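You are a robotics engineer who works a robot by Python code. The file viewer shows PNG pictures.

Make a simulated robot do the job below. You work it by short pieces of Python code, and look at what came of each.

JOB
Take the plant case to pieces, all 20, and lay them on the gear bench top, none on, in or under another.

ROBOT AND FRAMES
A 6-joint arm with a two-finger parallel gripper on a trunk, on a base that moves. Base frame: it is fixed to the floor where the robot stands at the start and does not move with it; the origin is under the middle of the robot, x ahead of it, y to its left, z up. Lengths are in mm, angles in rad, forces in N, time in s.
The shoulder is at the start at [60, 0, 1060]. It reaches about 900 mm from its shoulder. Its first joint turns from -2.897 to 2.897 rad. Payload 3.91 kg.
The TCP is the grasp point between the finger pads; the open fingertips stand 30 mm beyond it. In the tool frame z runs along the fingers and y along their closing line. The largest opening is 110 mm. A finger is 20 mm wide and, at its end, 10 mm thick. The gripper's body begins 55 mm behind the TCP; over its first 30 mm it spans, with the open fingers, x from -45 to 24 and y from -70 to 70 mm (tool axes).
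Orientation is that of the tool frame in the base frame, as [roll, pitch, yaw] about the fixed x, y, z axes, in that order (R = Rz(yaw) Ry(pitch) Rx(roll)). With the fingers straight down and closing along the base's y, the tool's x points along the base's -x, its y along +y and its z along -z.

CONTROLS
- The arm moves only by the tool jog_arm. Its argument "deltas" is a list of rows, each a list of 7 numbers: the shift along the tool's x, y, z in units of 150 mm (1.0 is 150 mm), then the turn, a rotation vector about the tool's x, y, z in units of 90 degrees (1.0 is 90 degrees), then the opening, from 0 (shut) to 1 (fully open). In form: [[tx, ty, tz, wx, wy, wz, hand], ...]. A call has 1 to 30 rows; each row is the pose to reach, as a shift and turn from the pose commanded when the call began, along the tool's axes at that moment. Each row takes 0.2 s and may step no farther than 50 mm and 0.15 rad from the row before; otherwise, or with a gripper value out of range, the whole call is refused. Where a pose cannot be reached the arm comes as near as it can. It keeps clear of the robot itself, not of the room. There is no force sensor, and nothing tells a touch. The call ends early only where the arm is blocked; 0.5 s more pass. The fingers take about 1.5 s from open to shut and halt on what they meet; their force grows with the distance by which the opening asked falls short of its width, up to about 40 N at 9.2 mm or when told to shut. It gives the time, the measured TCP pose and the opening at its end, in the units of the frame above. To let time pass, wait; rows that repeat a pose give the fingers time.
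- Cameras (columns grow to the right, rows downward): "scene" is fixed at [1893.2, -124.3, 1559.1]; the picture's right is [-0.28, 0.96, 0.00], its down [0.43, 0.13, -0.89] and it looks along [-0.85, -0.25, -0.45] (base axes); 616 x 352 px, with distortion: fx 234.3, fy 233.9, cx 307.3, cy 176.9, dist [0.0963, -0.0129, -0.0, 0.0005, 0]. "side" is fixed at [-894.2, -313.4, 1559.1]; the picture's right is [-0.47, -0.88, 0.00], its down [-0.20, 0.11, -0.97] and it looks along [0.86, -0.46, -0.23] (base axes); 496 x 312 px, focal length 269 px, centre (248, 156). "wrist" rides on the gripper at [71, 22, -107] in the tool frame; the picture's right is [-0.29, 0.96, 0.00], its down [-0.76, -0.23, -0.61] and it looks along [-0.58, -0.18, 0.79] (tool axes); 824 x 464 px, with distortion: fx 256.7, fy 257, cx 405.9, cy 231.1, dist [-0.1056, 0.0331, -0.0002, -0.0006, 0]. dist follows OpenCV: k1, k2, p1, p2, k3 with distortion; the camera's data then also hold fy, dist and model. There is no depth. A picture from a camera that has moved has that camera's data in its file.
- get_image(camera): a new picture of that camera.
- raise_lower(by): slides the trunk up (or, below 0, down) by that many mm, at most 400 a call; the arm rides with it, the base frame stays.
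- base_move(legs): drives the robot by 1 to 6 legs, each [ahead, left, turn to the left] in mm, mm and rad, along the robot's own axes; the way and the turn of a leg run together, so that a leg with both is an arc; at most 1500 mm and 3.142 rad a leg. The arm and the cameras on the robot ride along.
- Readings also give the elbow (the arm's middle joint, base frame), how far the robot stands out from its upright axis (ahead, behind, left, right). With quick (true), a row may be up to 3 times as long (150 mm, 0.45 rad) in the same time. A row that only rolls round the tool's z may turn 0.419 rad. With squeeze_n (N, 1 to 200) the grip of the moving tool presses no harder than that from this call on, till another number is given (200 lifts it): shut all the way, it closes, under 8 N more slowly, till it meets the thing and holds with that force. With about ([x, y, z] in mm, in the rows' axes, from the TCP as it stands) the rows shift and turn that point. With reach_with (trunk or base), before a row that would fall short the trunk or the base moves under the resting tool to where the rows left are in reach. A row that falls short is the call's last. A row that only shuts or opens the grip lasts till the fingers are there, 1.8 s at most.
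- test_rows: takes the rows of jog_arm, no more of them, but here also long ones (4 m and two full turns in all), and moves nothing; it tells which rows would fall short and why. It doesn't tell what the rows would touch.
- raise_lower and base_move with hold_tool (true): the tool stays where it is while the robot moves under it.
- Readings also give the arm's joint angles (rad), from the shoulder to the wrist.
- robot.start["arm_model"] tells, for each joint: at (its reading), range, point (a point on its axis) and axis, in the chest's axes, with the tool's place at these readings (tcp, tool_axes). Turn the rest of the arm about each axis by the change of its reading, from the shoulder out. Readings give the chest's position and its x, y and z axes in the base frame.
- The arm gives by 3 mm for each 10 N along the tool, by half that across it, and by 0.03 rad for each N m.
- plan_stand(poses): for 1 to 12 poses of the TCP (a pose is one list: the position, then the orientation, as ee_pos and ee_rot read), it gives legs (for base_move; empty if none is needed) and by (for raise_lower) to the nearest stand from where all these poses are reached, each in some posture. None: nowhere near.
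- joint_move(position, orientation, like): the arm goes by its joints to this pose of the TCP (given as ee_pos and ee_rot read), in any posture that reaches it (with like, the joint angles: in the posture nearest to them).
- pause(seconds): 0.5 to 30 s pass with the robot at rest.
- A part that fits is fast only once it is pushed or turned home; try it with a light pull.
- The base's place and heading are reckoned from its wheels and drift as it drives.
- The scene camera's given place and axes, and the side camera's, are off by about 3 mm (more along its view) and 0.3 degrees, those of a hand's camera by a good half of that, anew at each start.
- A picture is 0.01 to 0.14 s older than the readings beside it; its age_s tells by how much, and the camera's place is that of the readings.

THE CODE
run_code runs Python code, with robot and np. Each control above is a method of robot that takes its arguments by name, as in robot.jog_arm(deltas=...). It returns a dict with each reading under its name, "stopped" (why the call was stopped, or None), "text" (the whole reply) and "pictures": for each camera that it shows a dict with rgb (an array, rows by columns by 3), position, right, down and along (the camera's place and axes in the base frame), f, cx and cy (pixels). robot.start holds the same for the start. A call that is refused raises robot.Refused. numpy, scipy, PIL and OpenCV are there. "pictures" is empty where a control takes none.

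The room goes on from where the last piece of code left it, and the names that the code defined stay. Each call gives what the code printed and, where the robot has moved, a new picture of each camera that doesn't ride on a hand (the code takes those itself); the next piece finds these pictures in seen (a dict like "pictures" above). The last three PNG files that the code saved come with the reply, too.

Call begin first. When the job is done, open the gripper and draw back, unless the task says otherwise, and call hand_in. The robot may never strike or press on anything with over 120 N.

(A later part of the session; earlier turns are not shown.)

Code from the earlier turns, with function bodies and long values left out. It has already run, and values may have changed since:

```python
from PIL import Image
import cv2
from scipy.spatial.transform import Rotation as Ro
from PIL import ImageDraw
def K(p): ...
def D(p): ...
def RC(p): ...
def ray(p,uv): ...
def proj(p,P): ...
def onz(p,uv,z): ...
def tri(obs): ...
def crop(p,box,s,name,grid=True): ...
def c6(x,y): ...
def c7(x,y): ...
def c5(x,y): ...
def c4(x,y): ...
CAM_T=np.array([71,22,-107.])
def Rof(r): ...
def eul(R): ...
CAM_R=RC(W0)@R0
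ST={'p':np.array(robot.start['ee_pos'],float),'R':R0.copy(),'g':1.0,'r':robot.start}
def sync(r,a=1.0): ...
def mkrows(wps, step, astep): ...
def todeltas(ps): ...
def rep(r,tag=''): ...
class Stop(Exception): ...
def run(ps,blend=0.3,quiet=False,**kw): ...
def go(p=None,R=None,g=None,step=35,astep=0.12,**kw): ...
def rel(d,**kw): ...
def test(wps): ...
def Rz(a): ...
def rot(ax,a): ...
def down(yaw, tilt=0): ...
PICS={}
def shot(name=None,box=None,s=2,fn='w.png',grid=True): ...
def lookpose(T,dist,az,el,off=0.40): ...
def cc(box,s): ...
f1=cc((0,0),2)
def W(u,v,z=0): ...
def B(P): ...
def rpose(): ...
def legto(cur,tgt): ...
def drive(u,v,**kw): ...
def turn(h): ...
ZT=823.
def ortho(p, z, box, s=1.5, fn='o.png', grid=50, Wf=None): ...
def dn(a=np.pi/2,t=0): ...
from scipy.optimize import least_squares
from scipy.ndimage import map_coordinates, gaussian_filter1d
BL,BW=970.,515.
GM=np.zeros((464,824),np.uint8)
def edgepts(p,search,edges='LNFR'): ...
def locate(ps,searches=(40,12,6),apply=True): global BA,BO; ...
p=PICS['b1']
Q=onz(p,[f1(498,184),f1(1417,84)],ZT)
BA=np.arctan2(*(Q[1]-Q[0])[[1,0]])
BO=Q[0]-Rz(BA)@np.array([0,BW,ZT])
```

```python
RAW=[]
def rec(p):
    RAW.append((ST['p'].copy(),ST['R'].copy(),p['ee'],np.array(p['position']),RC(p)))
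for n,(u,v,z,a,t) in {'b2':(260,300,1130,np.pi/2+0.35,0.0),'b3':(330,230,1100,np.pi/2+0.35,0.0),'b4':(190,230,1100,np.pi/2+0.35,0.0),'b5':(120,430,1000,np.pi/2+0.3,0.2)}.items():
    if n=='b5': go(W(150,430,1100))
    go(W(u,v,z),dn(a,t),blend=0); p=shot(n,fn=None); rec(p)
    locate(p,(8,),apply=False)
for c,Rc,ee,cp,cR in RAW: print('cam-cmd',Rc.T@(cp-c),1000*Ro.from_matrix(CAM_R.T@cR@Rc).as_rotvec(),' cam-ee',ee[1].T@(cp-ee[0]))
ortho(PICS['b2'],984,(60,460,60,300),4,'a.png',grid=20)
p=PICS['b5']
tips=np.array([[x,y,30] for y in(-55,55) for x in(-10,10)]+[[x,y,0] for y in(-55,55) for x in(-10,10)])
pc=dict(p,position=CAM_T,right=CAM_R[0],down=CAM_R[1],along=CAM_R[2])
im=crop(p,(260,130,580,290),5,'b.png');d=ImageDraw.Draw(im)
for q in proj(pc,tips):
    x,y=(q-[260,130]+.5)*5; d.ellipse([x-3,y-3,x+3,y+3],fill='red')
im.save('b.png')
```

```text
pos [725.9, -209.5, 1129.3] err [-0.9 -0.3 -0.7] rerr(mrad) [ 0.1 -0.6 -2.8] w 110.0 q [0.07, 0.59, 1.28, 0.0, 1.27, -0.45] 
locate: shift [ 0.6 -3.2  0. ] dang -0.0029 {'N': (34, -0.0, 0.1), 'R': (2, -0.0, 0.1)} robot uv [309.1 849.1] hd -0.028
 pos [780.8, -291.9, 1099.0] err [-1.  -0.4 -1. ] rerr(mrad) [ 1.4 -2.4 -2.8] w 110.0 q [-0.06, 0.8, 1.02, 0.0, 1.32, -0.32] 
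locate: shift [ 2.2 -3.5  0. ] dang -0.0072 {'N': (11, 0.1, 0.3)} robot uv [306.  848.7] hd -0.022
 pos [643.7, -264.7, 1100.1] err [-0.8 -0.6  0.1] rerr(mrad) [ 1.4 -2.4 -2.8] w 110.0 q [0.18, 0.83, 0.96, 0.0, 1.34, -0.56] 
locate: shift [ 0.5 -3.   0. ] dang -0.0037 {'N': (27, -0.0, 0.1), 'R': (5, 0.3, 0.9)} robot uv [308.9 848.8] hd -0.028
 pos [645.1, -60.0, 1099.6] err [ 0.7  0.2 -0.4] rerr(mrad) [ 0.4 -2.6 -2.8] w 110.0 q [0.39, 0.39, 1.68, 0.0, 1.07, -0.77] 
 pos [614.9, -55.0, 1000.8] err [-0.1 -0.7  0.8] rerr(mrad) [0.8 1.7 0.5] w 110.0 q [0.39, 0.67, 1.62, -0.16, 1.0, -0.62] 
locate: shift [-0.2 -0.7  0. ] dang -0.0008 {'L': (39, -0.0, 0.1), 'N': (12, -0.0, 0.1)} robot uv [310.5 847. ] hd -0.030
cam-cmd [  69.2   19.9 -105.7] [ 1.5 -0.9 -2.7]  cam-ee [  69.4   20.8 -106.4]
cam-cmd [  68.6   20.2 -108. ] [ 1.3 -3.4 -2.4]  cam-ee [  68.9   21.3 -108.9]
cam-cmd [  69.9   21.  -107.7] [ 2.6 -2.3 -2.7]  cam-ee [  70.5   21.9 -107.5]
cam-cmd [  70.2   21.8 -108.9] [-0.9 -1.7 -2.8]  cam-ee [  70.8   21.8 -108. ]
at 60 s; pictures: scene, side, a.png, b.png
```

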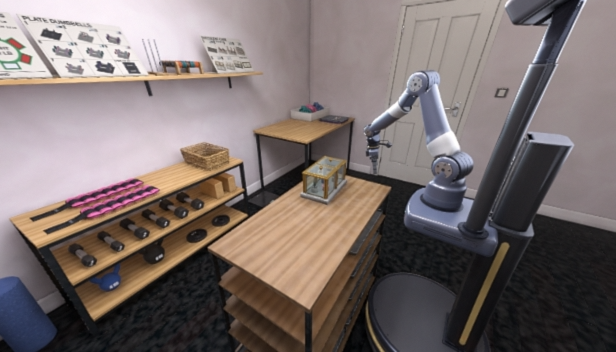

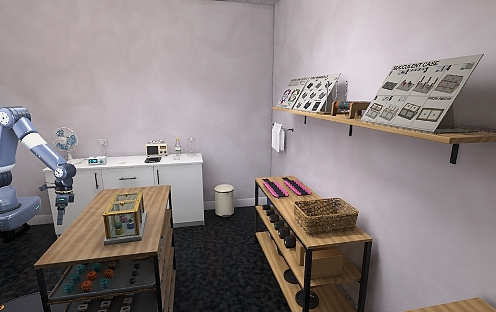

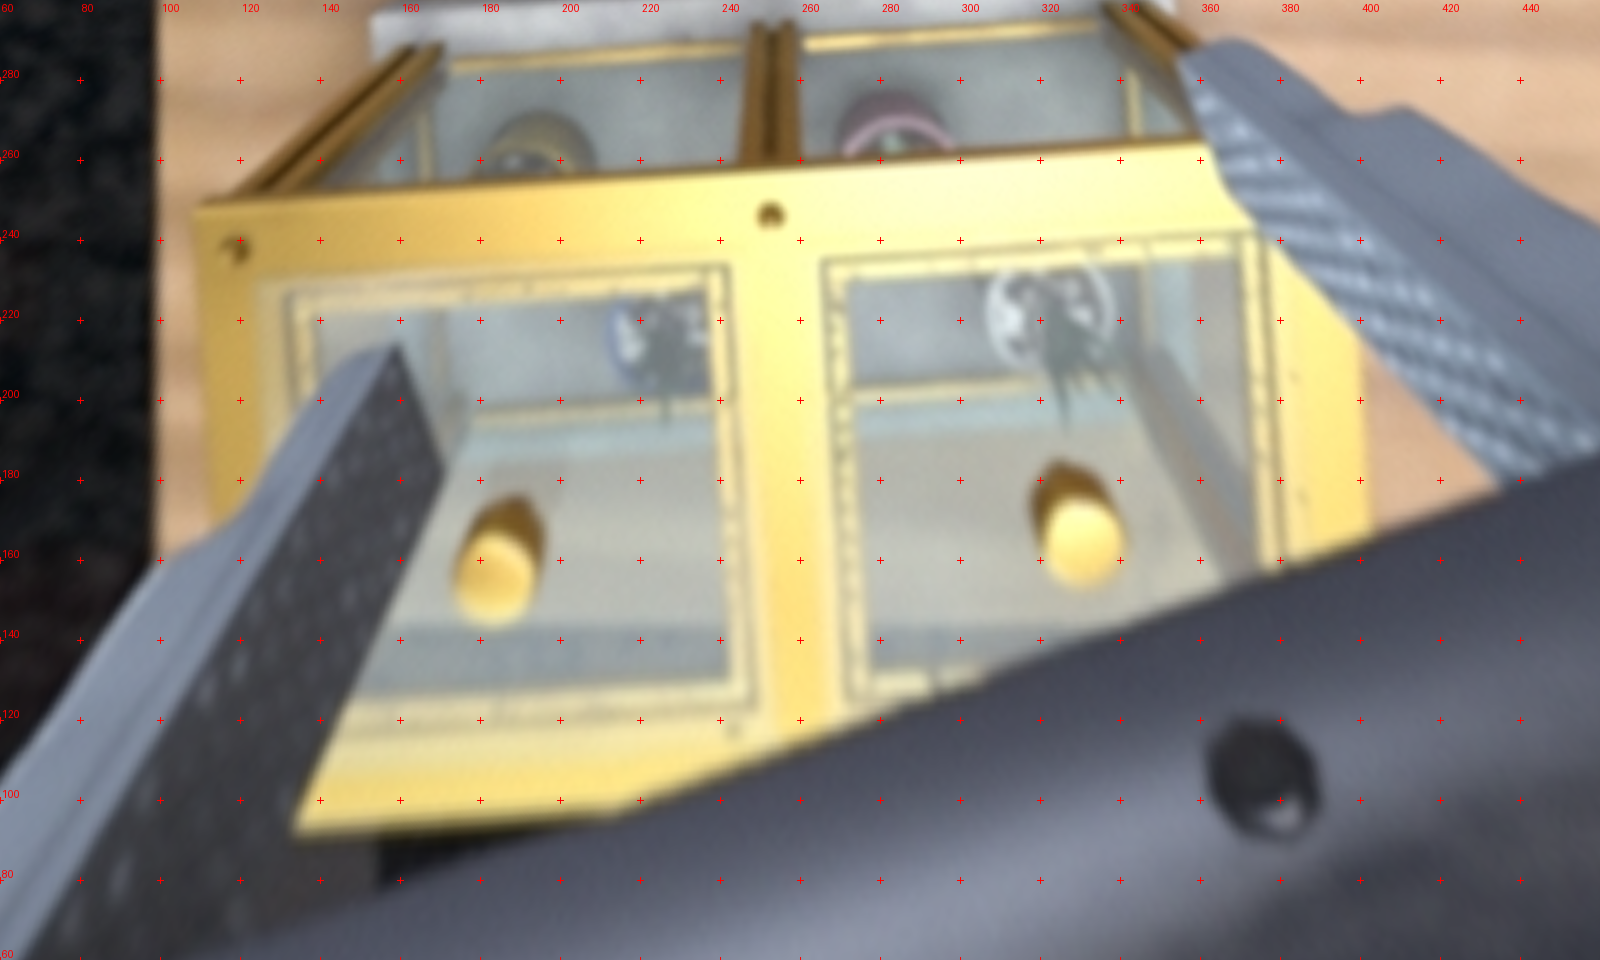

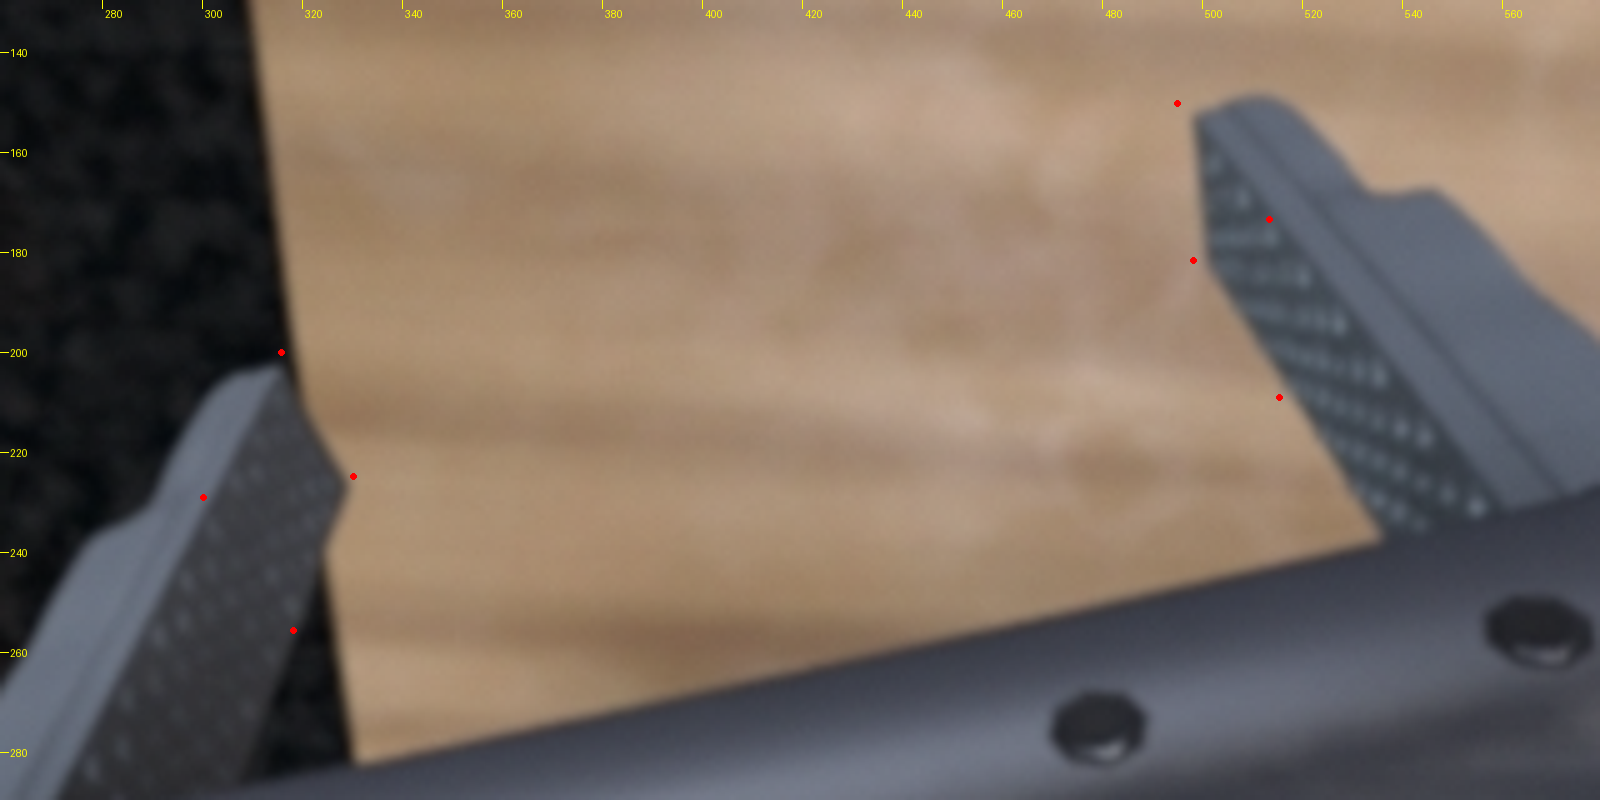

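```python
CAL=[]
views=[(70,440,1050,np.pi/2,0.1),(70,440,1050,np.pi,0.1),(70,440,1050,1.5*np.pi-0.3,0.2),(60,450,1100,np.pi+0.5,0.3),(40,450,1100,np.pi/2+0.7,0.4),
       (70,440,1050,0.5,0.0),(70,440,1050,-0.3,0.0),(60,440,960,0.2,0.0),(50,440,940,np.pi/2,0.1),(40,470,940,np.pi-0.3,0.3),(50,470,1200,np.pi/2,0.3),(300,450,1300,np.pi/2+0.3,0.1),(400,300,1250,np.pi/2+0.3,0.0)]
for u,v,z,a,t in views:
    go(W(u,v,z),dn(a,t),blend=0,quiet=True); p=shot(fn=None); p['cmd']=(ST['p'].copy(),ST['R'].copy()); CAL.append(p)
    print(np.array(p['ee'][0])-ST['p'], np.array(p['position'])-ST['p']-ST['R']@CAM_T, ST['r']['trunk travel left (down, up)'])
```

```text
[-1.  -1.   0.5] [-0.5 -1.5  1.7] [-585.0, 5.0]
[-1.7 -0.1  0.2] [-1.4 -2.7  0. ] [-585.0, 5.0]
[ 0.7 -2.8  0.5] [-11.6  12.8  -1.3] [-585.0, 5.0]
[ 4.5 -0.4 -0.4] [ 8.2 12.   0.1] [-585.0, 5.0]
[7.2 6.  0. ] [15.8 -0.9  1. ] [-585.0, 5.0]
[-1.2 -2.4  0.3] [ -7.7 -34.3   2. ] [-585.0, 5.0]
[ 0.6 -3.  -0.7] [-28.  -22.    0.3] [-585.0, 5.0]
[ 4.6  3.5 -1.7] [-11.9 -25.4   0.6] [-585.0, 5.0]
[6.8 7.4 0.1] [ 21.9 -12.3   4. ] [-585.0, 5.0]
[20.1  6.3  1.7] [32.1  8.9  1. ] [-585.0, 5.0]
[12.2 -1.4  1.1] [ 17.5 -17.4   2.1] [-585.0, 5.0]
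!! pos [756.8, -162.2, 1302.5] err [-38.6 -92.3   2.5] rerr(mrad) [  16.7  -24.5 -415.3] w 110.0 q [0.05, 0.43, 1.0, 0.03, 1.83, 0.04] 
time_s: 88.9
ee_pos: [756.8, -162.2, 1302.5]
ee_rot: [3.119, -0.119, 1.261]
width: 110.0
joint angles: [0.049, 0.431, 0.0, 0.997, 0.028, 1.833, 0.04]
elbow: [835.5, 139.6, 1488.7]
joints allow a turn about the tool's z of: [2.967, -2.967]
trunk travel left (down, up): [-585.0, 5.0]
robot x, y, heading: [883.4, 316.8, -1.797]
stands out: [567.0, 296.0, 296.0, 296.0]
chest position: [883.5, 316.7, 1144.5]
chest axes: [[-0.2258, -0.9742, -0.0007], [0.9742, -0.2258, -0.0004], [0.0002, -0.0008, 1.0]]
Traceback (most recent call last):
  File "code19", line 6, in <module>
    go(W(u,v,z),dn(a,t),blend=0,quiet=True); p=shot(fn=None); p['cmd']=(ST['p'].copy(),ST['R'].copy()); CAL.append(p)
    ~~^^^^^^^^^^^^^^^^^^^^^^^^^^^^^^^^^^^^^
  File "code6", line 39, in go
    return run(mkrows([(p,R,g)],step,astep),**kw)
  File "code6", line 33, in run
    rep(r,'!!'); print(r['text']); sync(r); raise Stop(r['stopped'])
                                            ^^^^^^^^^^^^^^^^^^^^^^^^
Stop: None
at 89 s; pictures: scene, side
```

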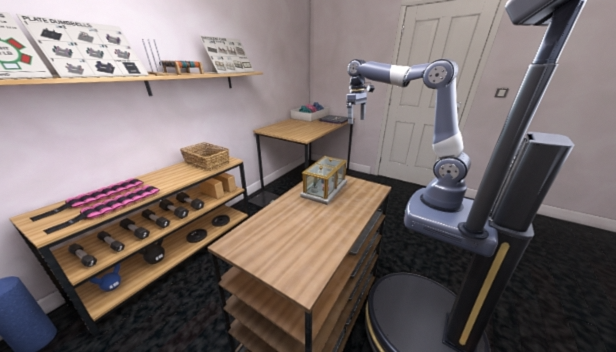

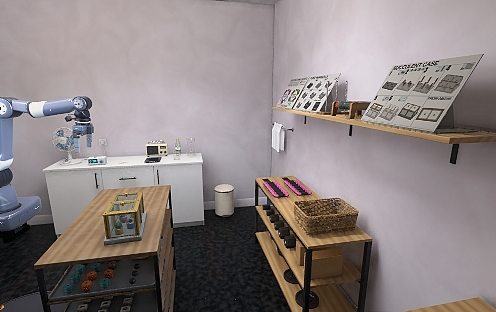

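```python
def run(ps,blend=0.3,quiet=False,check=True,tol=12,**kw):
    while ps:
        n=min(30,len(ps))
        for i in range(n):
            if np.linalg.norm(Ro.from_matrix(ST['R'].T@ps[i][1]).as_rotvec())>2.9: n=i;break
        ch,ps=ps[:n],ps[n:]
        dl=todeltas(ch)
        if check:
            t=robot.test_rows(deltas=dl)['text']
            if 'every row is in reach' not in t: print(t); raise Stop('reach')
        r=robot.jog_arm(deltas=dl,**kw)
        ST['p'],ST['R'],ST['g']=ch[-1]; ST['r']=r
        ea=np.linalg.norm(Ro.from_matrix(Rof(r)@ST['R'].T).as_rotvec())
        if r['stopped'] or np.linalg.norm(np.array(r['ee_pos'])-ST['p'])>tol or ea>0.05 or 'short' in r['text']:
            rep(r,'!!'); print(r['text']); sync(r); raise Stop(r['stopped'])
    if not quiet: rep(r)
    if blend: sync(r,blend)
    return r
def rep(r,tag=''):
    e=(np.array(r['ee_pos'])-ST['p'])@Rz(BA); w=Ro.from_matrix(Rof(r)@ST['R'].T).as_rotvec()@Rz(BA)
    print(tag,'uvz',B(r['ee_pos'])[0],'err',e,'mrad',np.round(w*1000).astype(int),'w',r['width'],'q',np.round(np.array(r['joint angles'])[[0,1,3,4,5,6]],2).tolist(),'STOP '+str(r['stopped']) if r['stopped'] else '')
ALL=CAL+[PICS[k] for k in('b1','b2','b3','b4','b5')]
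OBS=[]
for p in ALL:
    e=edgepts(p,10)
    if len(e): OBS.append((p,np.array([x[0] for x in e]),proj(p,[x[1] for x in e])))
print([(len(o[1]),''.join(set(o[1]))) for o in OBS])
TM=np.mean([p['ee'][1].T@(p['position']-p['ee'][0]) for p in ALL],0)
RM=Ro.from_matrix([RC(p)@p['ee'][1] for p in ALL]).mean().as_matrix()
print(TM,np.std([p['ee'][1].T@(p['position']-p['ee'][0]) for p in ALL],0), 1000*np.std([Ro.from_matrix(RM.T@RC(p)@p['ee'][1]).as_rotvec() for p in ALL],0))
def campose(p,src,dt,dw):
    if src=='ee': P,R=p['ee']
    else:
        R=RC(p).T@RM; P=p['position']-R@TM
        if src=='avg': P=(P+p['ee'][0])/2; R=Ro.from_matrix([R,p['ee'][1]]).mean().as_matrix()
    M=(R@Ro.from_rotvec(dw/1000).as_matrix()@RM.T).T
    return dict(p,position=P+R@(TM+dt),right=M[0],down=M[1],along=M[2])
def cres(x,src):
    out=[]
    for p,ks,q in OBS:
        pp=campose(p,src,x[6:9],x[9:12]); P=onz(pp,q,x[3]); b=(P-np.r_[x[:2],0])@Rz(x[2]/1000)
        r=np.where(ks=='L',b[:,1]-x[5],np.where(ks=='R',-b[:,1],np.where(ks=='N',-b[:,0],b[:,0]-x[4])))
        dist=np.linalg.norm(P-pp['position'],axis=1)
        r=(r-x[12]*dist/257)/np.hypot(1,dist*0.0025)
        for k in set(ks): out.append(r[ks==k]/np.sqrt((ks==k).sum()))
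    return np.r_[np.concatenate(out),x[6:9]/2,x[9:12]/3,x[12]/0.7]
for src in('cam','ee','avg'):
    s=least_squares(cres,np.r_[BO[:2],BA*1000,ZT,BL,BW,np.zeros(7)],args=(src,))
    print(src,'cost %.2f'%s.cost,s.x,'\n   sd',np.sqrt(np.diag(np.linalg.inv(s.jac.T@s.jac))))
print(BO,BA)
```

```text
[(49, 'NLR'), (69, 'NLR'), (24, 'NL'), (72, 'NLR'), (64, 'NL'), (52, 'NLR'), (43, 'NL'), (38, 'NL'), (26, 'NL'), (18, 'NL'), (58, 'NLR'), (163, 'NLF'), (37, 'NR'), (11, 'N'), (32, 'NR'), (51, 'NL')]
[  70.9   21.6 -107.8] [1.2 1.  1. ] [1.2 1.1 1.4]
cam cost 5.97 [ 411.3 -458.1 -195.5  820.9  972.8  519.8    0.2    0.4   -0.2    0.     1.    -1.7    0.1] 
   sd [1.8 2.4 2.4 2.7 4.4 3.3 0.9 0.7 1.7 1.3 2.1 2.4 0.5]
ee cost 4.18 [ 409.  -459.2 -197.3  817.5  972.1  523.     1.1    0.3    0.3   -0.3    0.9    0.1    0.2] 
   sd [1.8 2.4 2.4 2.7 4.4 3.4 0.9 0.7 1.7 1.3 2.1 2.4 0.5]
avg cost 3.37 [ 410.2 -458.7 -196.4  819.2  972.4  521.4    0.6    0.3    0.    -0.1    1.    -0.8    0.2] 
   sd [1.8 2.4 2.4 2.7 4.4 3.3 0.9 0.7 1.7 1.3 2.1 2.4 0.5]
[ 413.2 -452.5    0. ] -0.19696040007221075
at 89 s; pictures: none, as the robot has not moved
```

```python
ZT,BL,BW=820.,972.,520.5
BO=np.array([410.4,-458.2,0]);BA=-0.1964
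DT=np.array([0.6,0.0,0.3]);DW=np.array([0,1.,-0.8])
def shot(name=None,box=None,s=2,fn=None,grid=True):
    p=robot.get_image(camera='wrist')['pictures']['wrist']
    p['ee']=(np.array(ST['r']['ee_pos']),Rof(ST['r']))
    p=campose(p,'avg',DT,DW); p['BO']=BO.copy();p['BA']=BA
    if name: PICS[name]=p
    if fn: crop(p,box or (0,0,824,464),s,fn,grid)
    return p
for k in('b1','b2','b3','b4','b5'): PICS[k]=campose(PICS[k],'avg',DT,DW)
def grip(g,n=2,**kw):
    return run([(ST['p'],ST['R'],g)]*n,check=False,**kw)
go(W(330,420,1100),dn(np.pi/2,0)); grip(0.1,1)
go(W(330,420,920)); go(W(330,420,870)); go(W(330,420,860))
for z in np.arange(857,842,-1.5):
    r=go(W(330,420,z),blend=0,quiet=True,check=False); print(z,r['ee_pos'][2],round(r['ee_pos'][2]-z,1))
    if r['ee_pos'][2]-z>3.2: break
go(W(330,420,900));
```

```text
uvz [ 329.1  420.9 1100.2] err [-0.9  0.9  0.2] mrad [5 1 3] w 110.0 q [-0.08, 0.35, 1.74, -0.0, 1.06, 0.04] 
 uvz [ 329.4  421.5 1100.2] err [-0.3  1.2  0.1] mrad [5 1 2] w 11.1 q [-0.08, 0.35, 1.74, -0.0, 1.06, 0.05] 
 uvz [330.5 418.6 921.5] err [ 0.5 -1.4  1.5] mrad [ 0 -2  1] w 11.1 q [-0.08, 0.76, 1.85, 0.0, 0.54, 0.04] 
 uvz [329.  418.1 871.2] err [-1.  -1.9  1.2] mrad [ 0 -2  1] w 11.1 q [-0.08, 0.9, 1.83, 0.0, 0.42, 0.04] 
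 uvz [329.8 419.3 859.1] err [-0.2 -0.7 -0.9] mrad [ 0 -1  1] w 11.1 q [-0.08, 0.93, 1.82, 0.0, 0.39, 0.04] 
857.0 857.1 0.1
855.5 855.3 -0.2
854.0 854.3 0.3
852.5 851.8 -0.7
851.0 851.1 0.1
849.5 849.1 -0.4
848.0 849.1 1.1
846.5 849.1 2.6
845.0 849.1 4.1
 uvz [329.1 420.3 899.7] err [-0.9  0.3 -0.3] mrad [-1  0 -1] w 11.1 q [-0.08, 0.81, 1.84, 0.0, 0.48, 0.04]
at 100 s; pictures: scene, side
```

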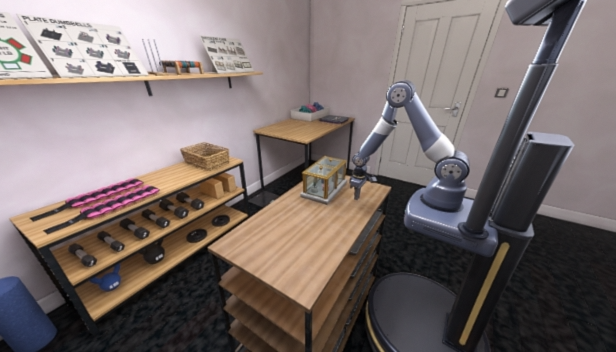

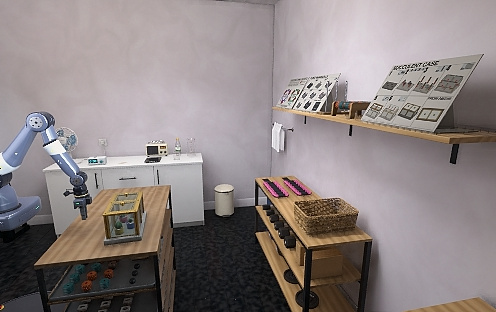

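```python
ZT=819.5
go(W(330,400,1080),g=1.0)
ims=[]
for n,(u,v,z,a,t) in {'c1':(320,190,1065,np.pi/2+0.06,0.0),'c2':(190,185,1065,np.pi/2+0.06,0.0),'c3':(290,180,1075,0.06,0.0)}.items():
    go(W(u,v,z),dn(a,t)); p=shot(n)
    ortho(p,982,(90,430,80,280),4,n+'.png',grid=20)
```

```text
uvz [ 330.   401.  1080.7] err [-0.   1.   0.7] mrad [-7  3  4] w 109.8 q [-0.08, 0.42, 1.7, -0.0, 1.01, 0.04] 
 uvz [ 321.2  190.1 1065.8] err [1.2 0.1 0.8] mrad [ 2 -1  1] w 109.8 q [-0.05, 0.97, 0.83, 0.0, 1.34, -0.05] 
 uvz [ 190.6  184.8 1064.6] err [ 0.6 -0.2 -0.4] mrad [ 0 -2  1] w 109.8 q [0.17, 1.02, 0.73, 0.0, 1.39, -0.26] 
 uvz [ 292.5  179.  1074.9] err [ 2.5 -1.  -0.1] mrad [3 1 3] w 109.8 q [0.0, 0.99, 0.75, 0.0, 1.4, 1.48]
at 109 s; pictures: scene, side, c1.png, c2.png, c3.png
```

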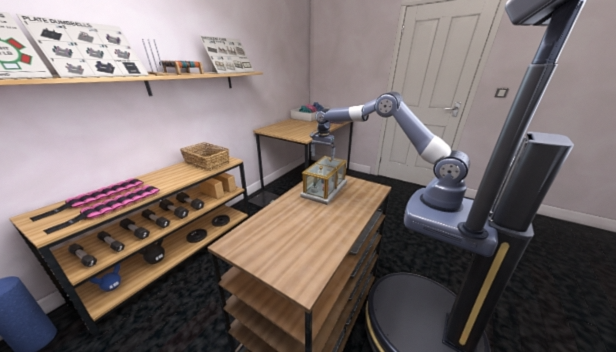

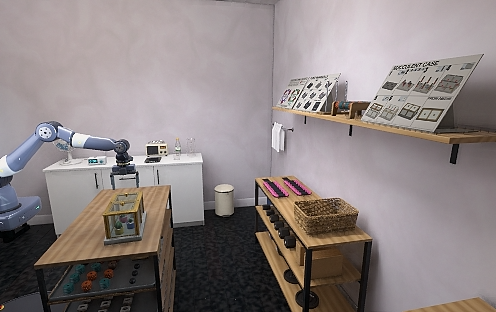

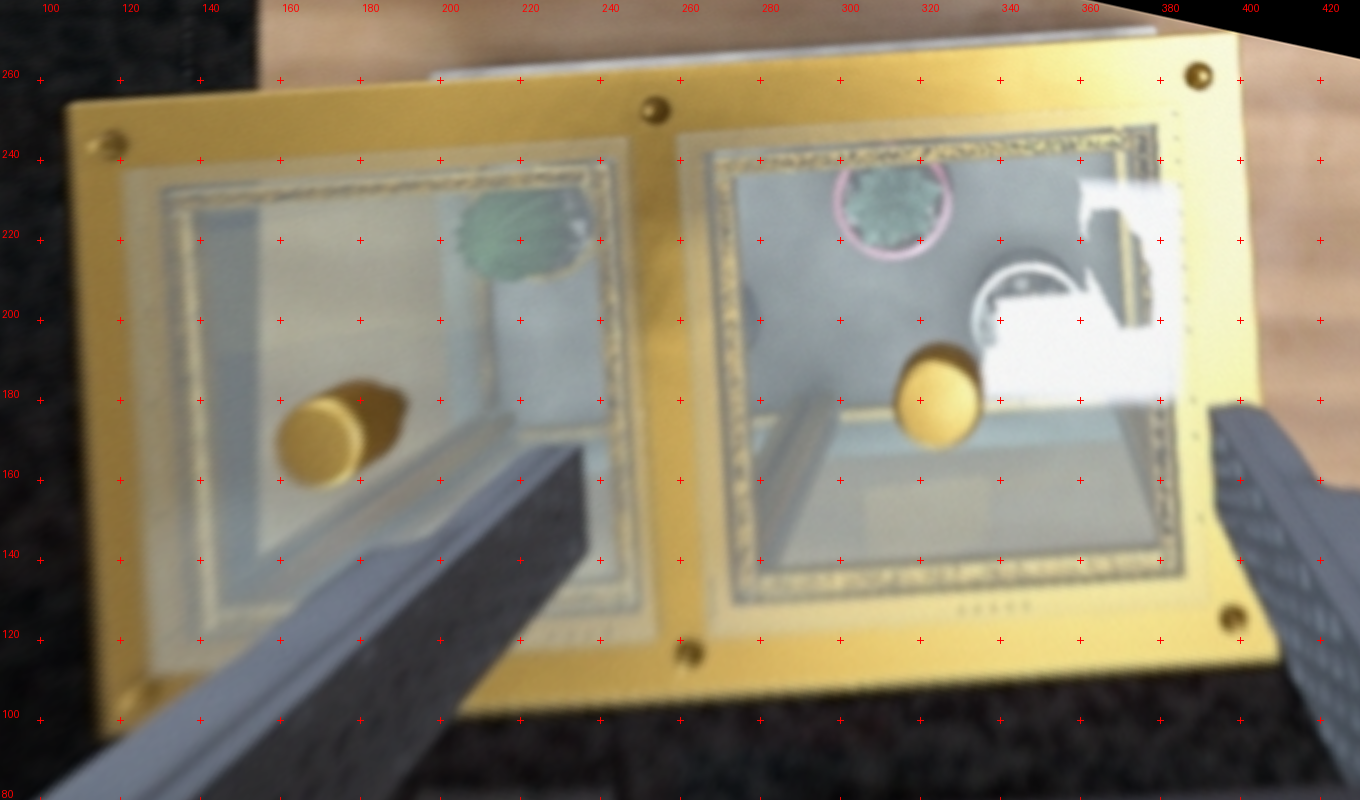

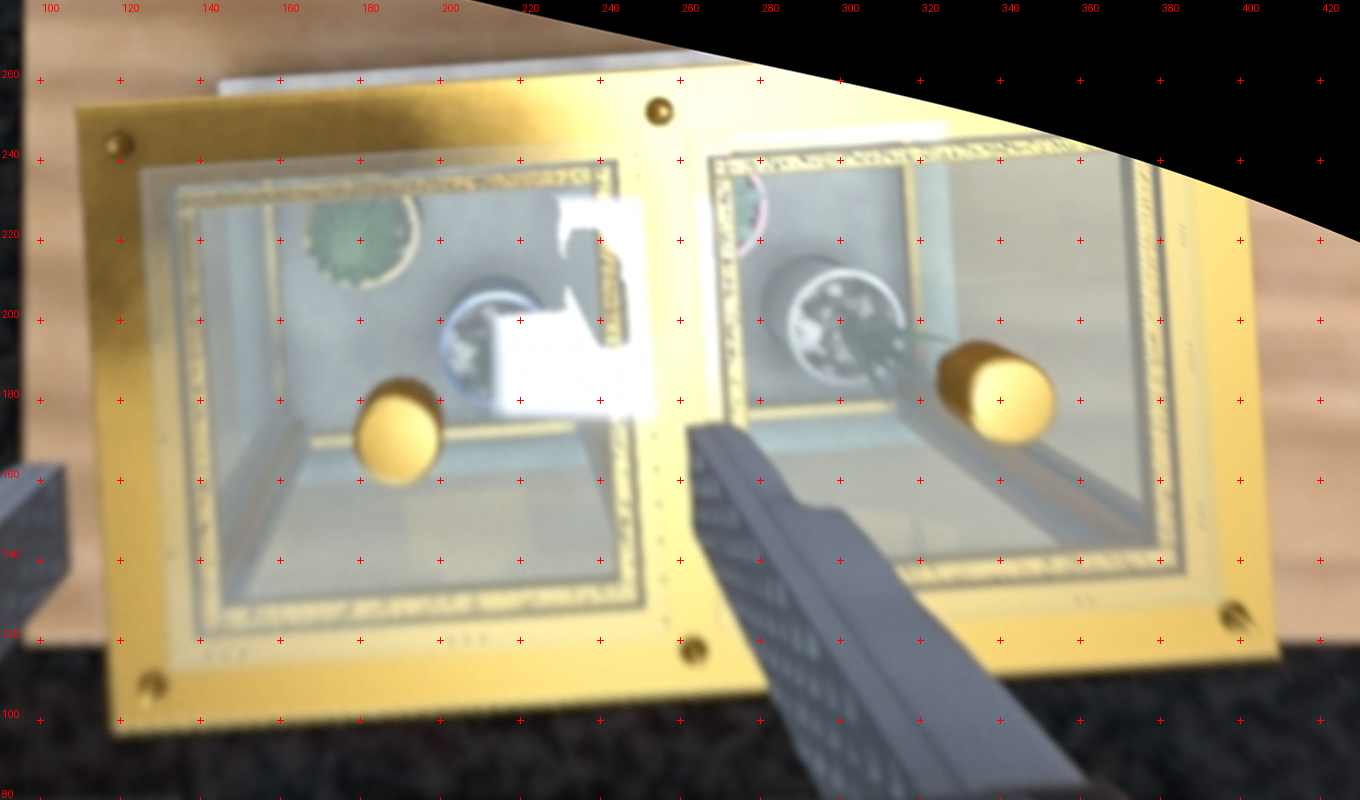

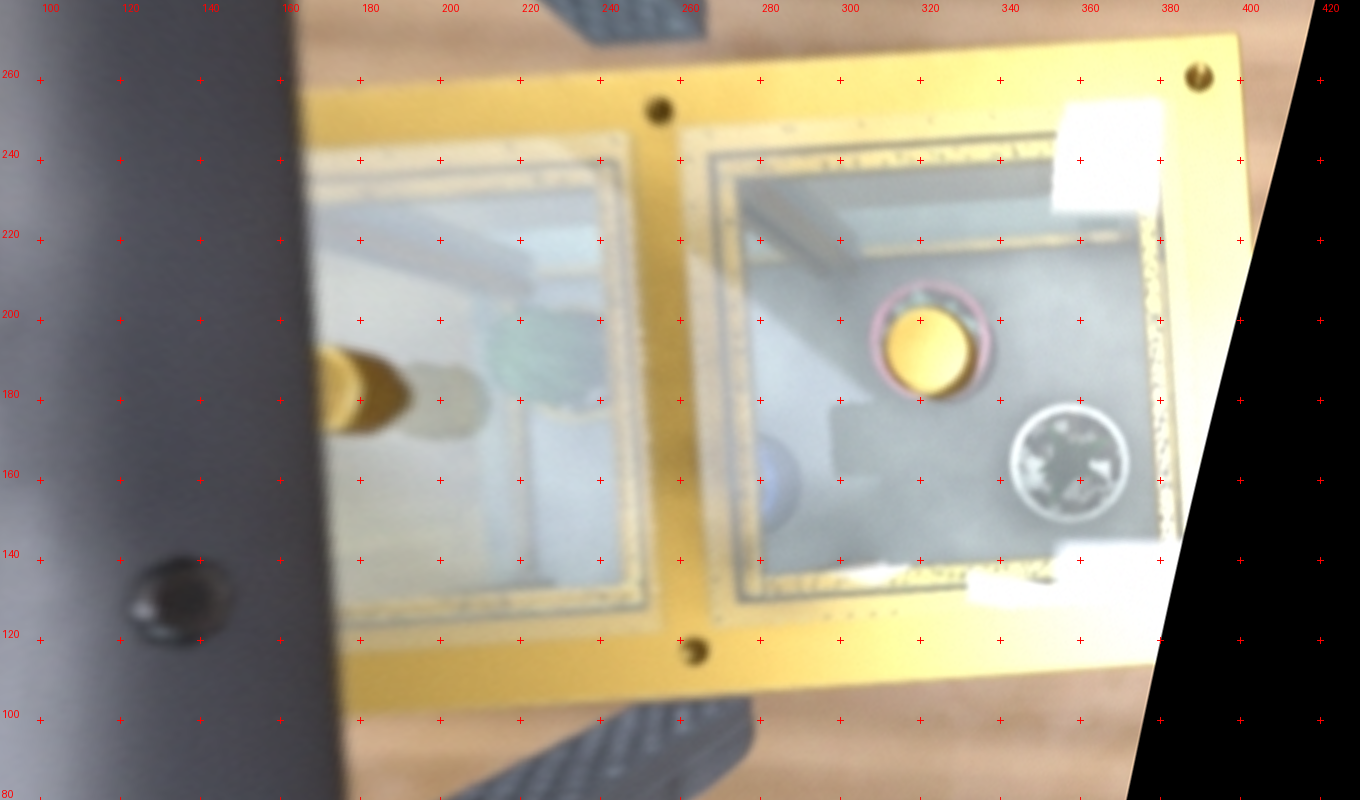

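```python
def opx(p,u,v,z): return proj(p,W(u,v,z))[0]
C1,C2,C3=[PICS[k] for k in('c1','c2','c3')]
def otri(obs,z):
    X,e=tri([(p,opx(p,u,v,z)) for p,u,v in obs]); return B(X)[0]
CU=np.array([258.8,184.6]);CA=0.0635
def Cb(a,b): return CU+(Rz(CA)@[a,b,0])[:2]
def C(a,b,z): return W(*Cb(a,b),z)
def toC(P): 
    b=B(P); return (b-np.r_[CU,0])@Rz(CA)
def cframe(P): return np.array([C(0,0,0)])+P@Rz(BA+CA).T
for n,o in [('knob far',[(C1,324.3,179),(C2,343,179.3),(C3,322,192.3)]),('knob near',[(C1,169.5,169.5),(C2,189.3,170)]),
  ('h',[(C1,253.7,252.5),(C2,254.7,252.2),(C3,254.7,252.3)]),('h',[(C1,262.3,116.5),(C2,263.3,117.3),(C3,263.5,117.2)]),('h',[(C1,118,243.8),(C2,119.8,243.7)]),
  ('pink rim',[(C1,313,229.7),(C3,322.7,194.5)]),('white rim',[(C1,347.3,200),(C2,301.5,198.5),(C3,357.3,164.3)])]:
    X=otri(o,982); print(n,X,toC(W(*X))[0])
go(W(290,300,1080),dn(np.pi/2,0))
p,R=lookpose(C(68,0,995),215,BA+CA+np.pi/2+0.2,0.3,off=0.33); print(B(p))
go(p+[0,0,40],R); go(p,R)
p=shot('c4'); im=Image.fromarray(p['rgb']).crop((230,50,560,260)).rotate(180); im.resize((im.width*5,im.height*5),Image.BICUBIC).save('a.png')
```

```text
knob far [ 326.5  188.8 1004.9] [  67.9   -0.1 1004.9]
knob near [ 191.8  181.7 1007.3] [ -67.     1.3 1007.3]
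h [254.5 252.3 982.4] [ -0.   67.9 982.4]
h [263.1 117.3 982.4] [  0.1 -67.5 982.4]
h [121.  244.  984.6] [-133.7   68.   984.6]
pink rim [299.4 212.  876. ] [ 42.3  24.7 876. ]
white rim [352.6 166.1 877.6] [ 92.5 -24.4 877.6]
 uvz [ 291.   299.1 1080.1] err [ 1.  -0.9  0.1] mrad [-5  2 -4] w 109.8 q [0.01, 0.65, 1.34, -0.0, 1.14, -0.04] 
[[ 306.6  263.4 1052.9]]
 uvz [ 306.4  264.8 1091. ] err [-0.2  1.4 -1.9] mrad [ 3  0 -1] w 109.8 q [0.1, 0.53, 1.84, 1.92, 0.34, -2.18] 
 uvz [ 306.   264.4 1052.9] err [-0.6  1.   0. ] mrad [ 1 -1  0] w 109.8 q [0.1, 0.62, 1.85, 2.19, 0.39, -2.47]
at 116 s; pictures: scene, side, a.png
```

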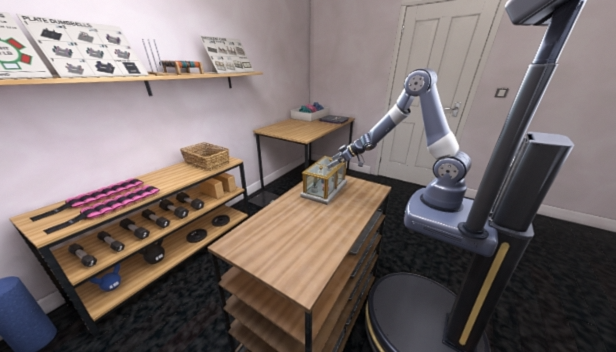

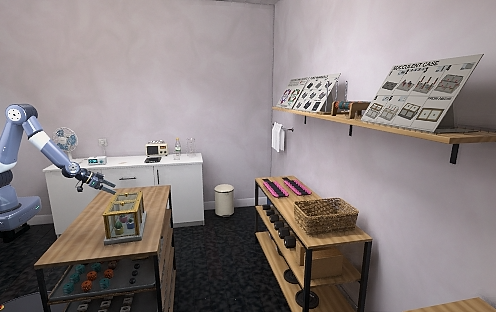

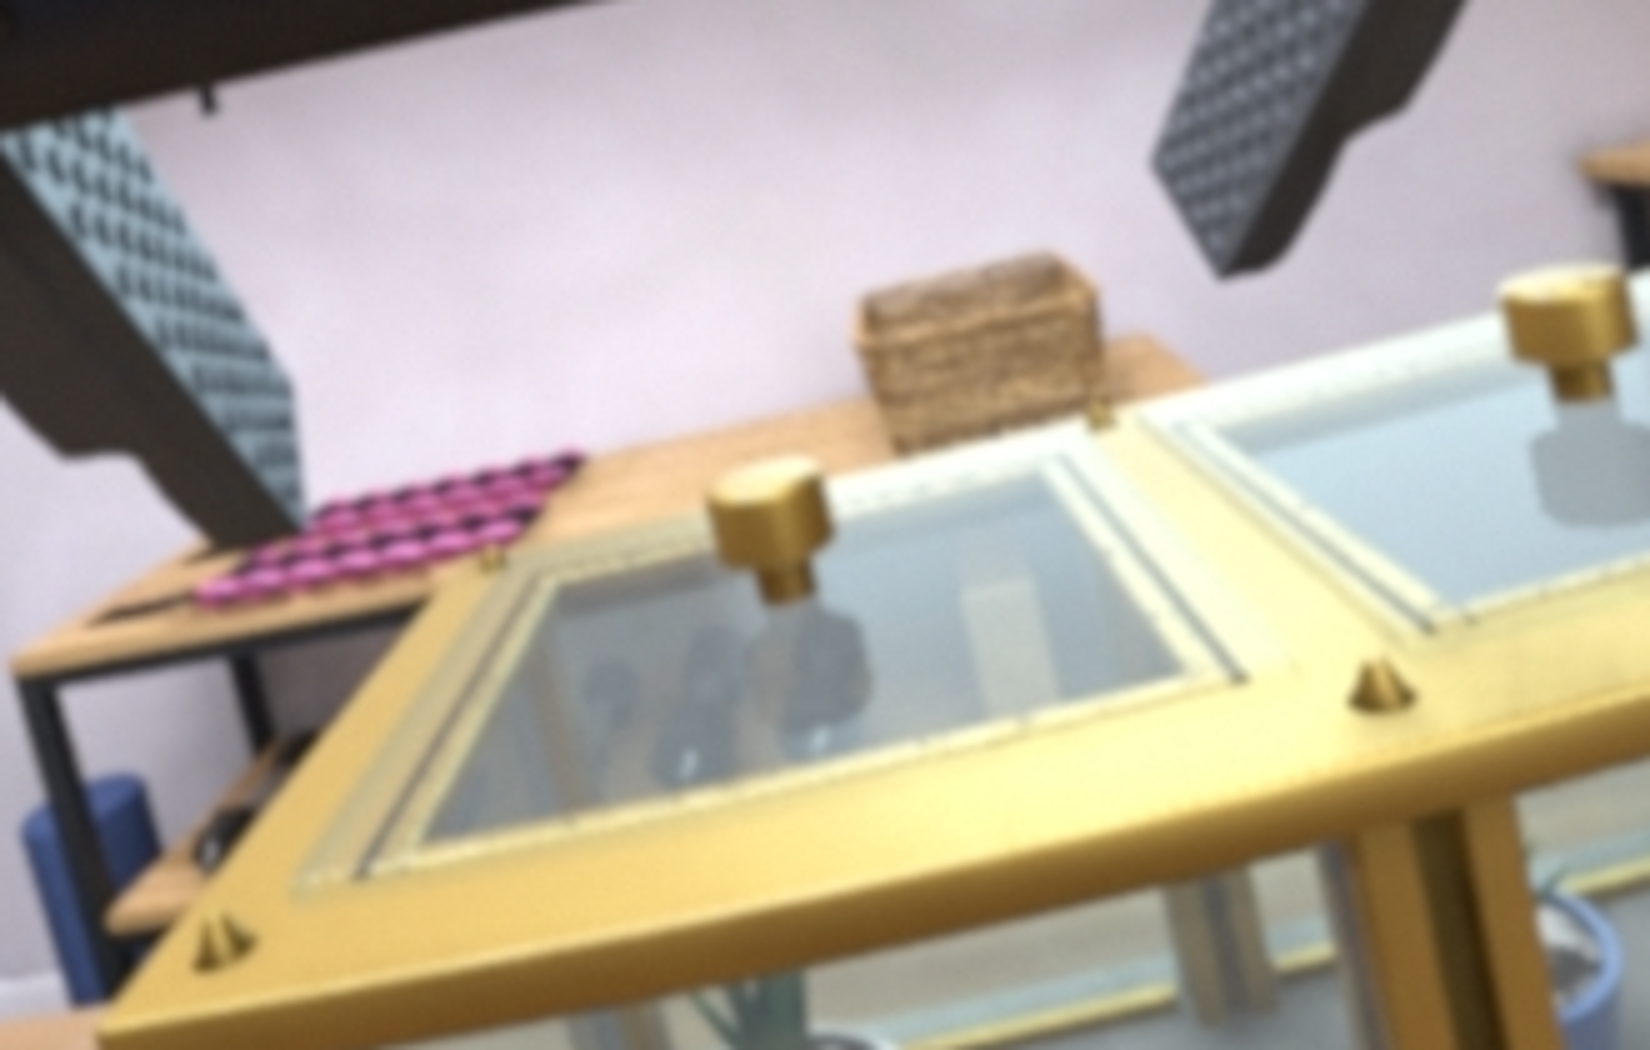

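```python
go(W(306,330,1130)); go(W(309,450,1250),dn(np.pi/2+0.29,0.1))
locate(shot(),(12,6))
drive(470,850)
locate(shot(),(40,12,6))
```

```text
uvz [ 306.9  330.3 1130.6] err [0.9 0.3 0.6] mrad [ 3  0 -2] w 109.8 q [0.13, 0.3, 2.01, 1.76, 0.34, -2.03] 
 uvz [ 307.8  450.6 1249.4] err [-1.2  0.6 -0.6] mrad [0 2 2] w 109.8 q [-0.04, 0.17, 1.48, -0.03, 1.59, -0.28] 
locate: shift [-2.3  1.3  0. ] dang -0.0001 {'L': (90, 0.0, 0.2), 'N': (28, -0.1, 0.3), 'F': (4, -0.2, 0.3)} robot uv [314.9 851.1] hd -0.032
base [1035.3, 283.6, -1.794] uv [470.4 848.2] None
locate: shift [ 1.8 -1.3  0. ] dang 0.0003 {'L': (95, 0.0, 0.2), 'N': (34, -0.1, 0.4), 'F': (28, 0.1, 0.3)} robot uv [468.7 849.4] hd -0.027
at 121 s; pictures: scene, side
```

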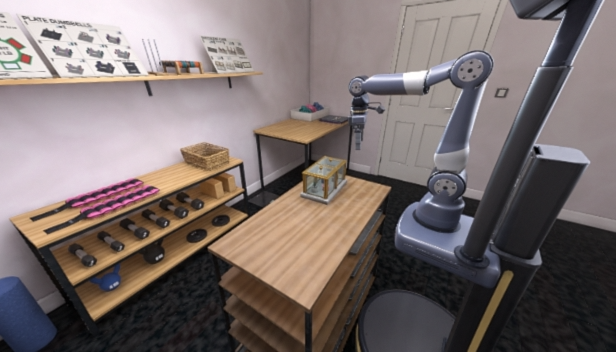

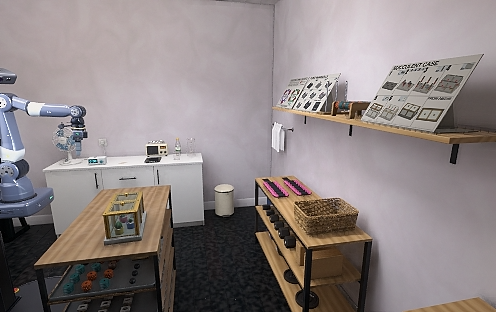

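```python
def cframe(P): return C(0,0,0)+P@Rz(BA+CA).T
def cdn(a=np.pi/2,t=0): return dn(a+CA,t)
def cortho(p,z,box,s=4,fn='o.png',grid=20,marks=(),circ=()):
    im=ortho(p,z,box,s,1,grid,cframe); d=ImageDraw.Draw(im)
    for a,b in marks:
        X,Y=(a-box[0])*s,(box[3]-b)*s; d.line([X-12,Y,X+12,Y],fill='cyan');d.line([X,Y-12,X,Y+12],fill='cyan')
    for a,b,r in circ:
        X,Y=(a-box[0])*s,(box[3]-b)*s; d.ellipse([X-r*s,Y-r*s,X+r*s,Y+r*s],outline='cyan')
    if fn: im.save(fn)
    return im
POSTS=[(a,b) for a in(-135,0,135) for b in(67.5,-67.5)]
go(C(67.5,0,1065),cdn()); p=shot('d1')
cortho(p,983,(-160,160,-90,90),5,'a.png',marks=POSTS)
cortho(p,1005,(30,110,-40,40),8,'b.png',circ=[(67.5,0,9.5)]);
```

```text
uvz [ 328.6  188.6 1065.3] err [ 2.4 -0.3  0.3] mrad [1 3 2] w 109.8 q [0.2, 1.01, 0.75, -0.0, 1.38, -0.29]
at 124 s; pictures: scene, side, a.png, b.png
```

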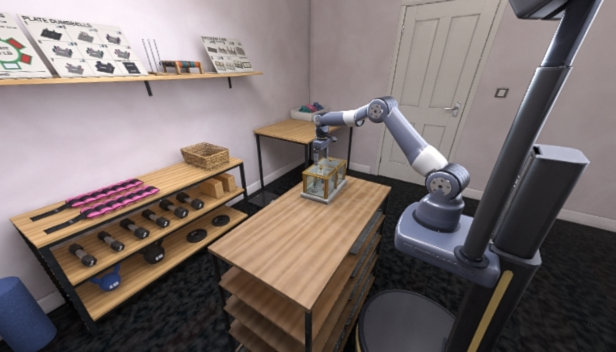

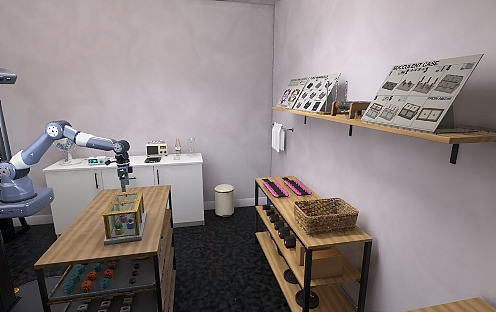

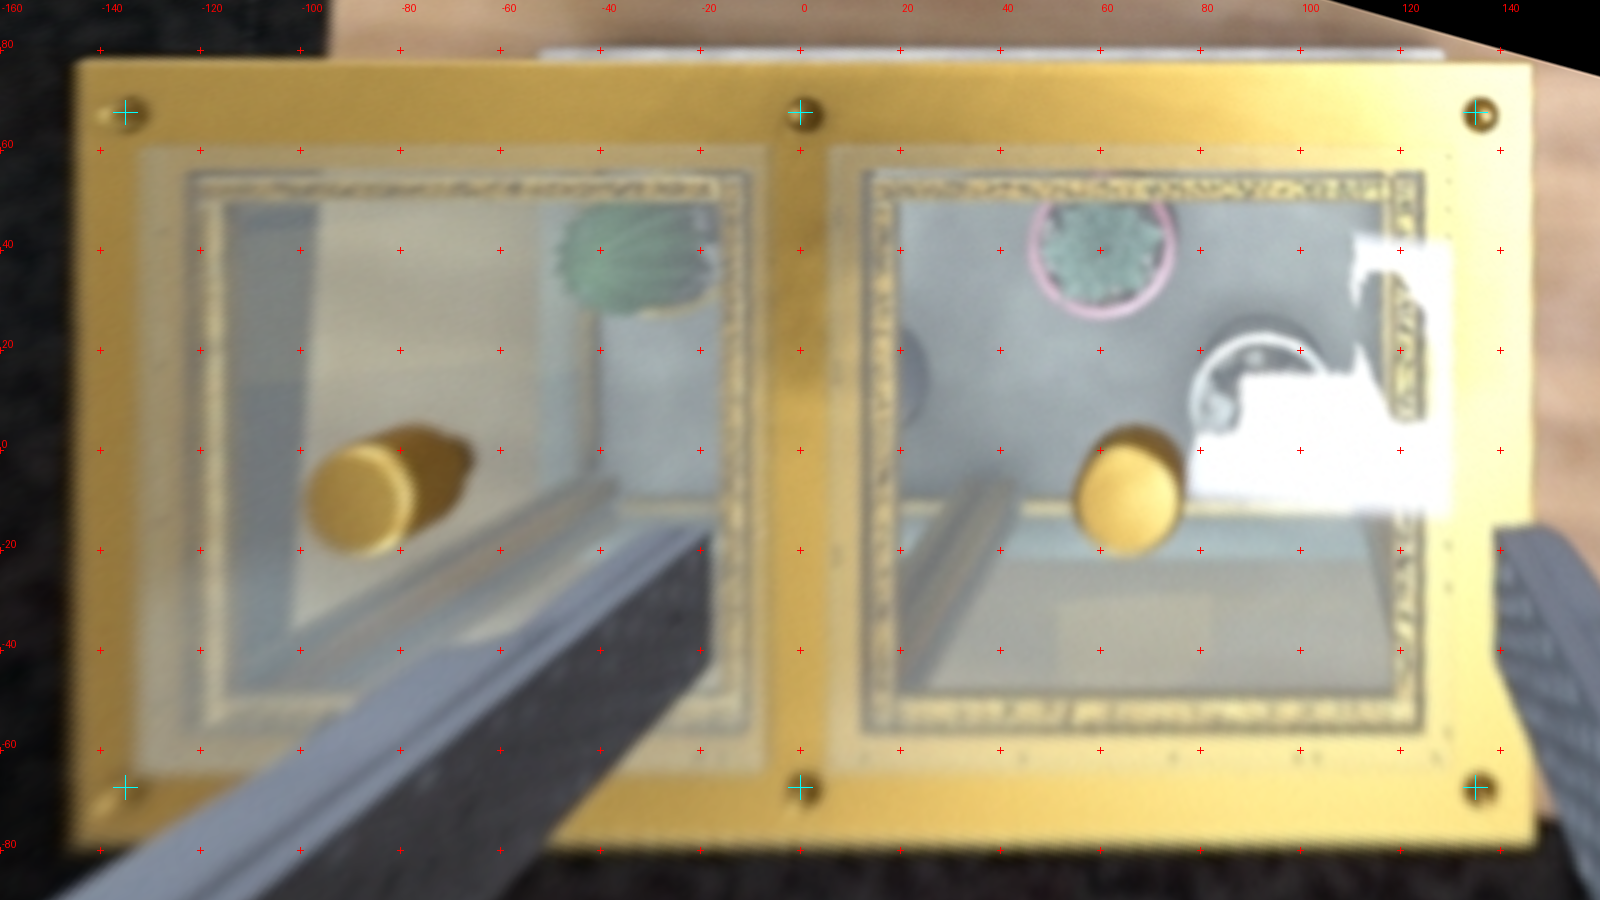

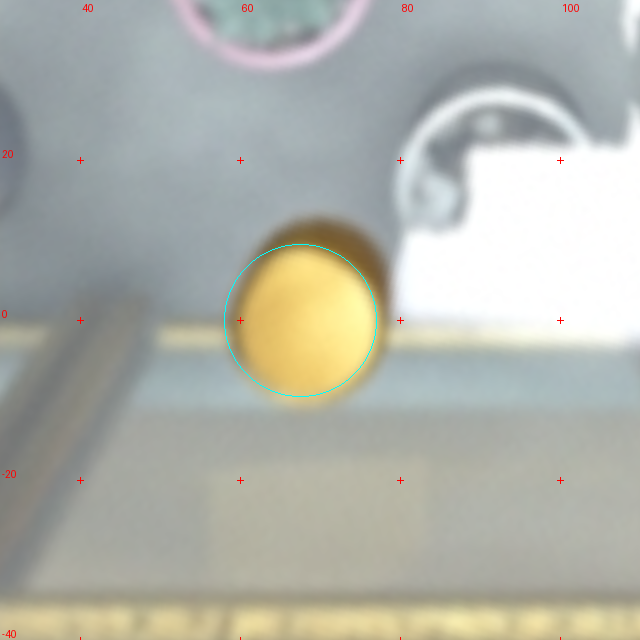

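```python
go(C(67.8,-0.3,1045),g=0.4); go(C(67.8,-0.3,1020),step=15)
r=grip(0,3,squeeze_n=20,blend=0)
for dz in(2,3,5,10):
    rel([0,0,dz],blend=0,step=5)
shot('d2',fn='a.png');
```

```text
uvz [ 328.5  189.8 1046.4] err [2.  1.2 1.4] mrad [1 2 1] w 43.5 q [0.2, 1.03, 0.77, -0.0, 1.34, -0.29] 
 uvz [ 327.3  189.3 1020.3] err [0.8 0.7 0.3] mrad [0 1 1] w 43.5 q [0.2, 1.06, 0.79, -0.0, 1.29, -0.29] 
 uvz [ 327.   189.7 1020.2] err [0.2 0.8 0.1] mrad [-1 -1  1] w 18.9 q [0.2, 1.06, 0.79, 0.0, 1.29, -0.29] 
 uvz [ 326.3  189.4 1021.5] err [-0.5  0.6 -0.6] mrad [ 0 -1  1] w 18.9 q [0.2, 1.06, 0.79, 0.0, 1.3, -0.3] 
 uvz [ 325.9  188.4 1026. ] err [-0.9 -0.4  0.9] mrad [-1 -1  1] w 18.9 q [0.2, 1.06, 0.78, 0.0, 1.3, -0.3] 
 uvz [ 326.   188.3 1031. ] err [-0.7 -0.6  0.9] mrad [-1 -1  1] w 18.9 q [0.2, 1.05, 0.78, 0.0, 1.32, -0.29] 
 uvz [ 326.1  188.  1041.1] err [-0.7 -0.9  1. ] mrad [ 0 -1  1] w 18.9 q [0.2, 1.04, 0.76, 0.0, 1.34, -0.3]
at 130 s; pictures: scene, side, a.png
```

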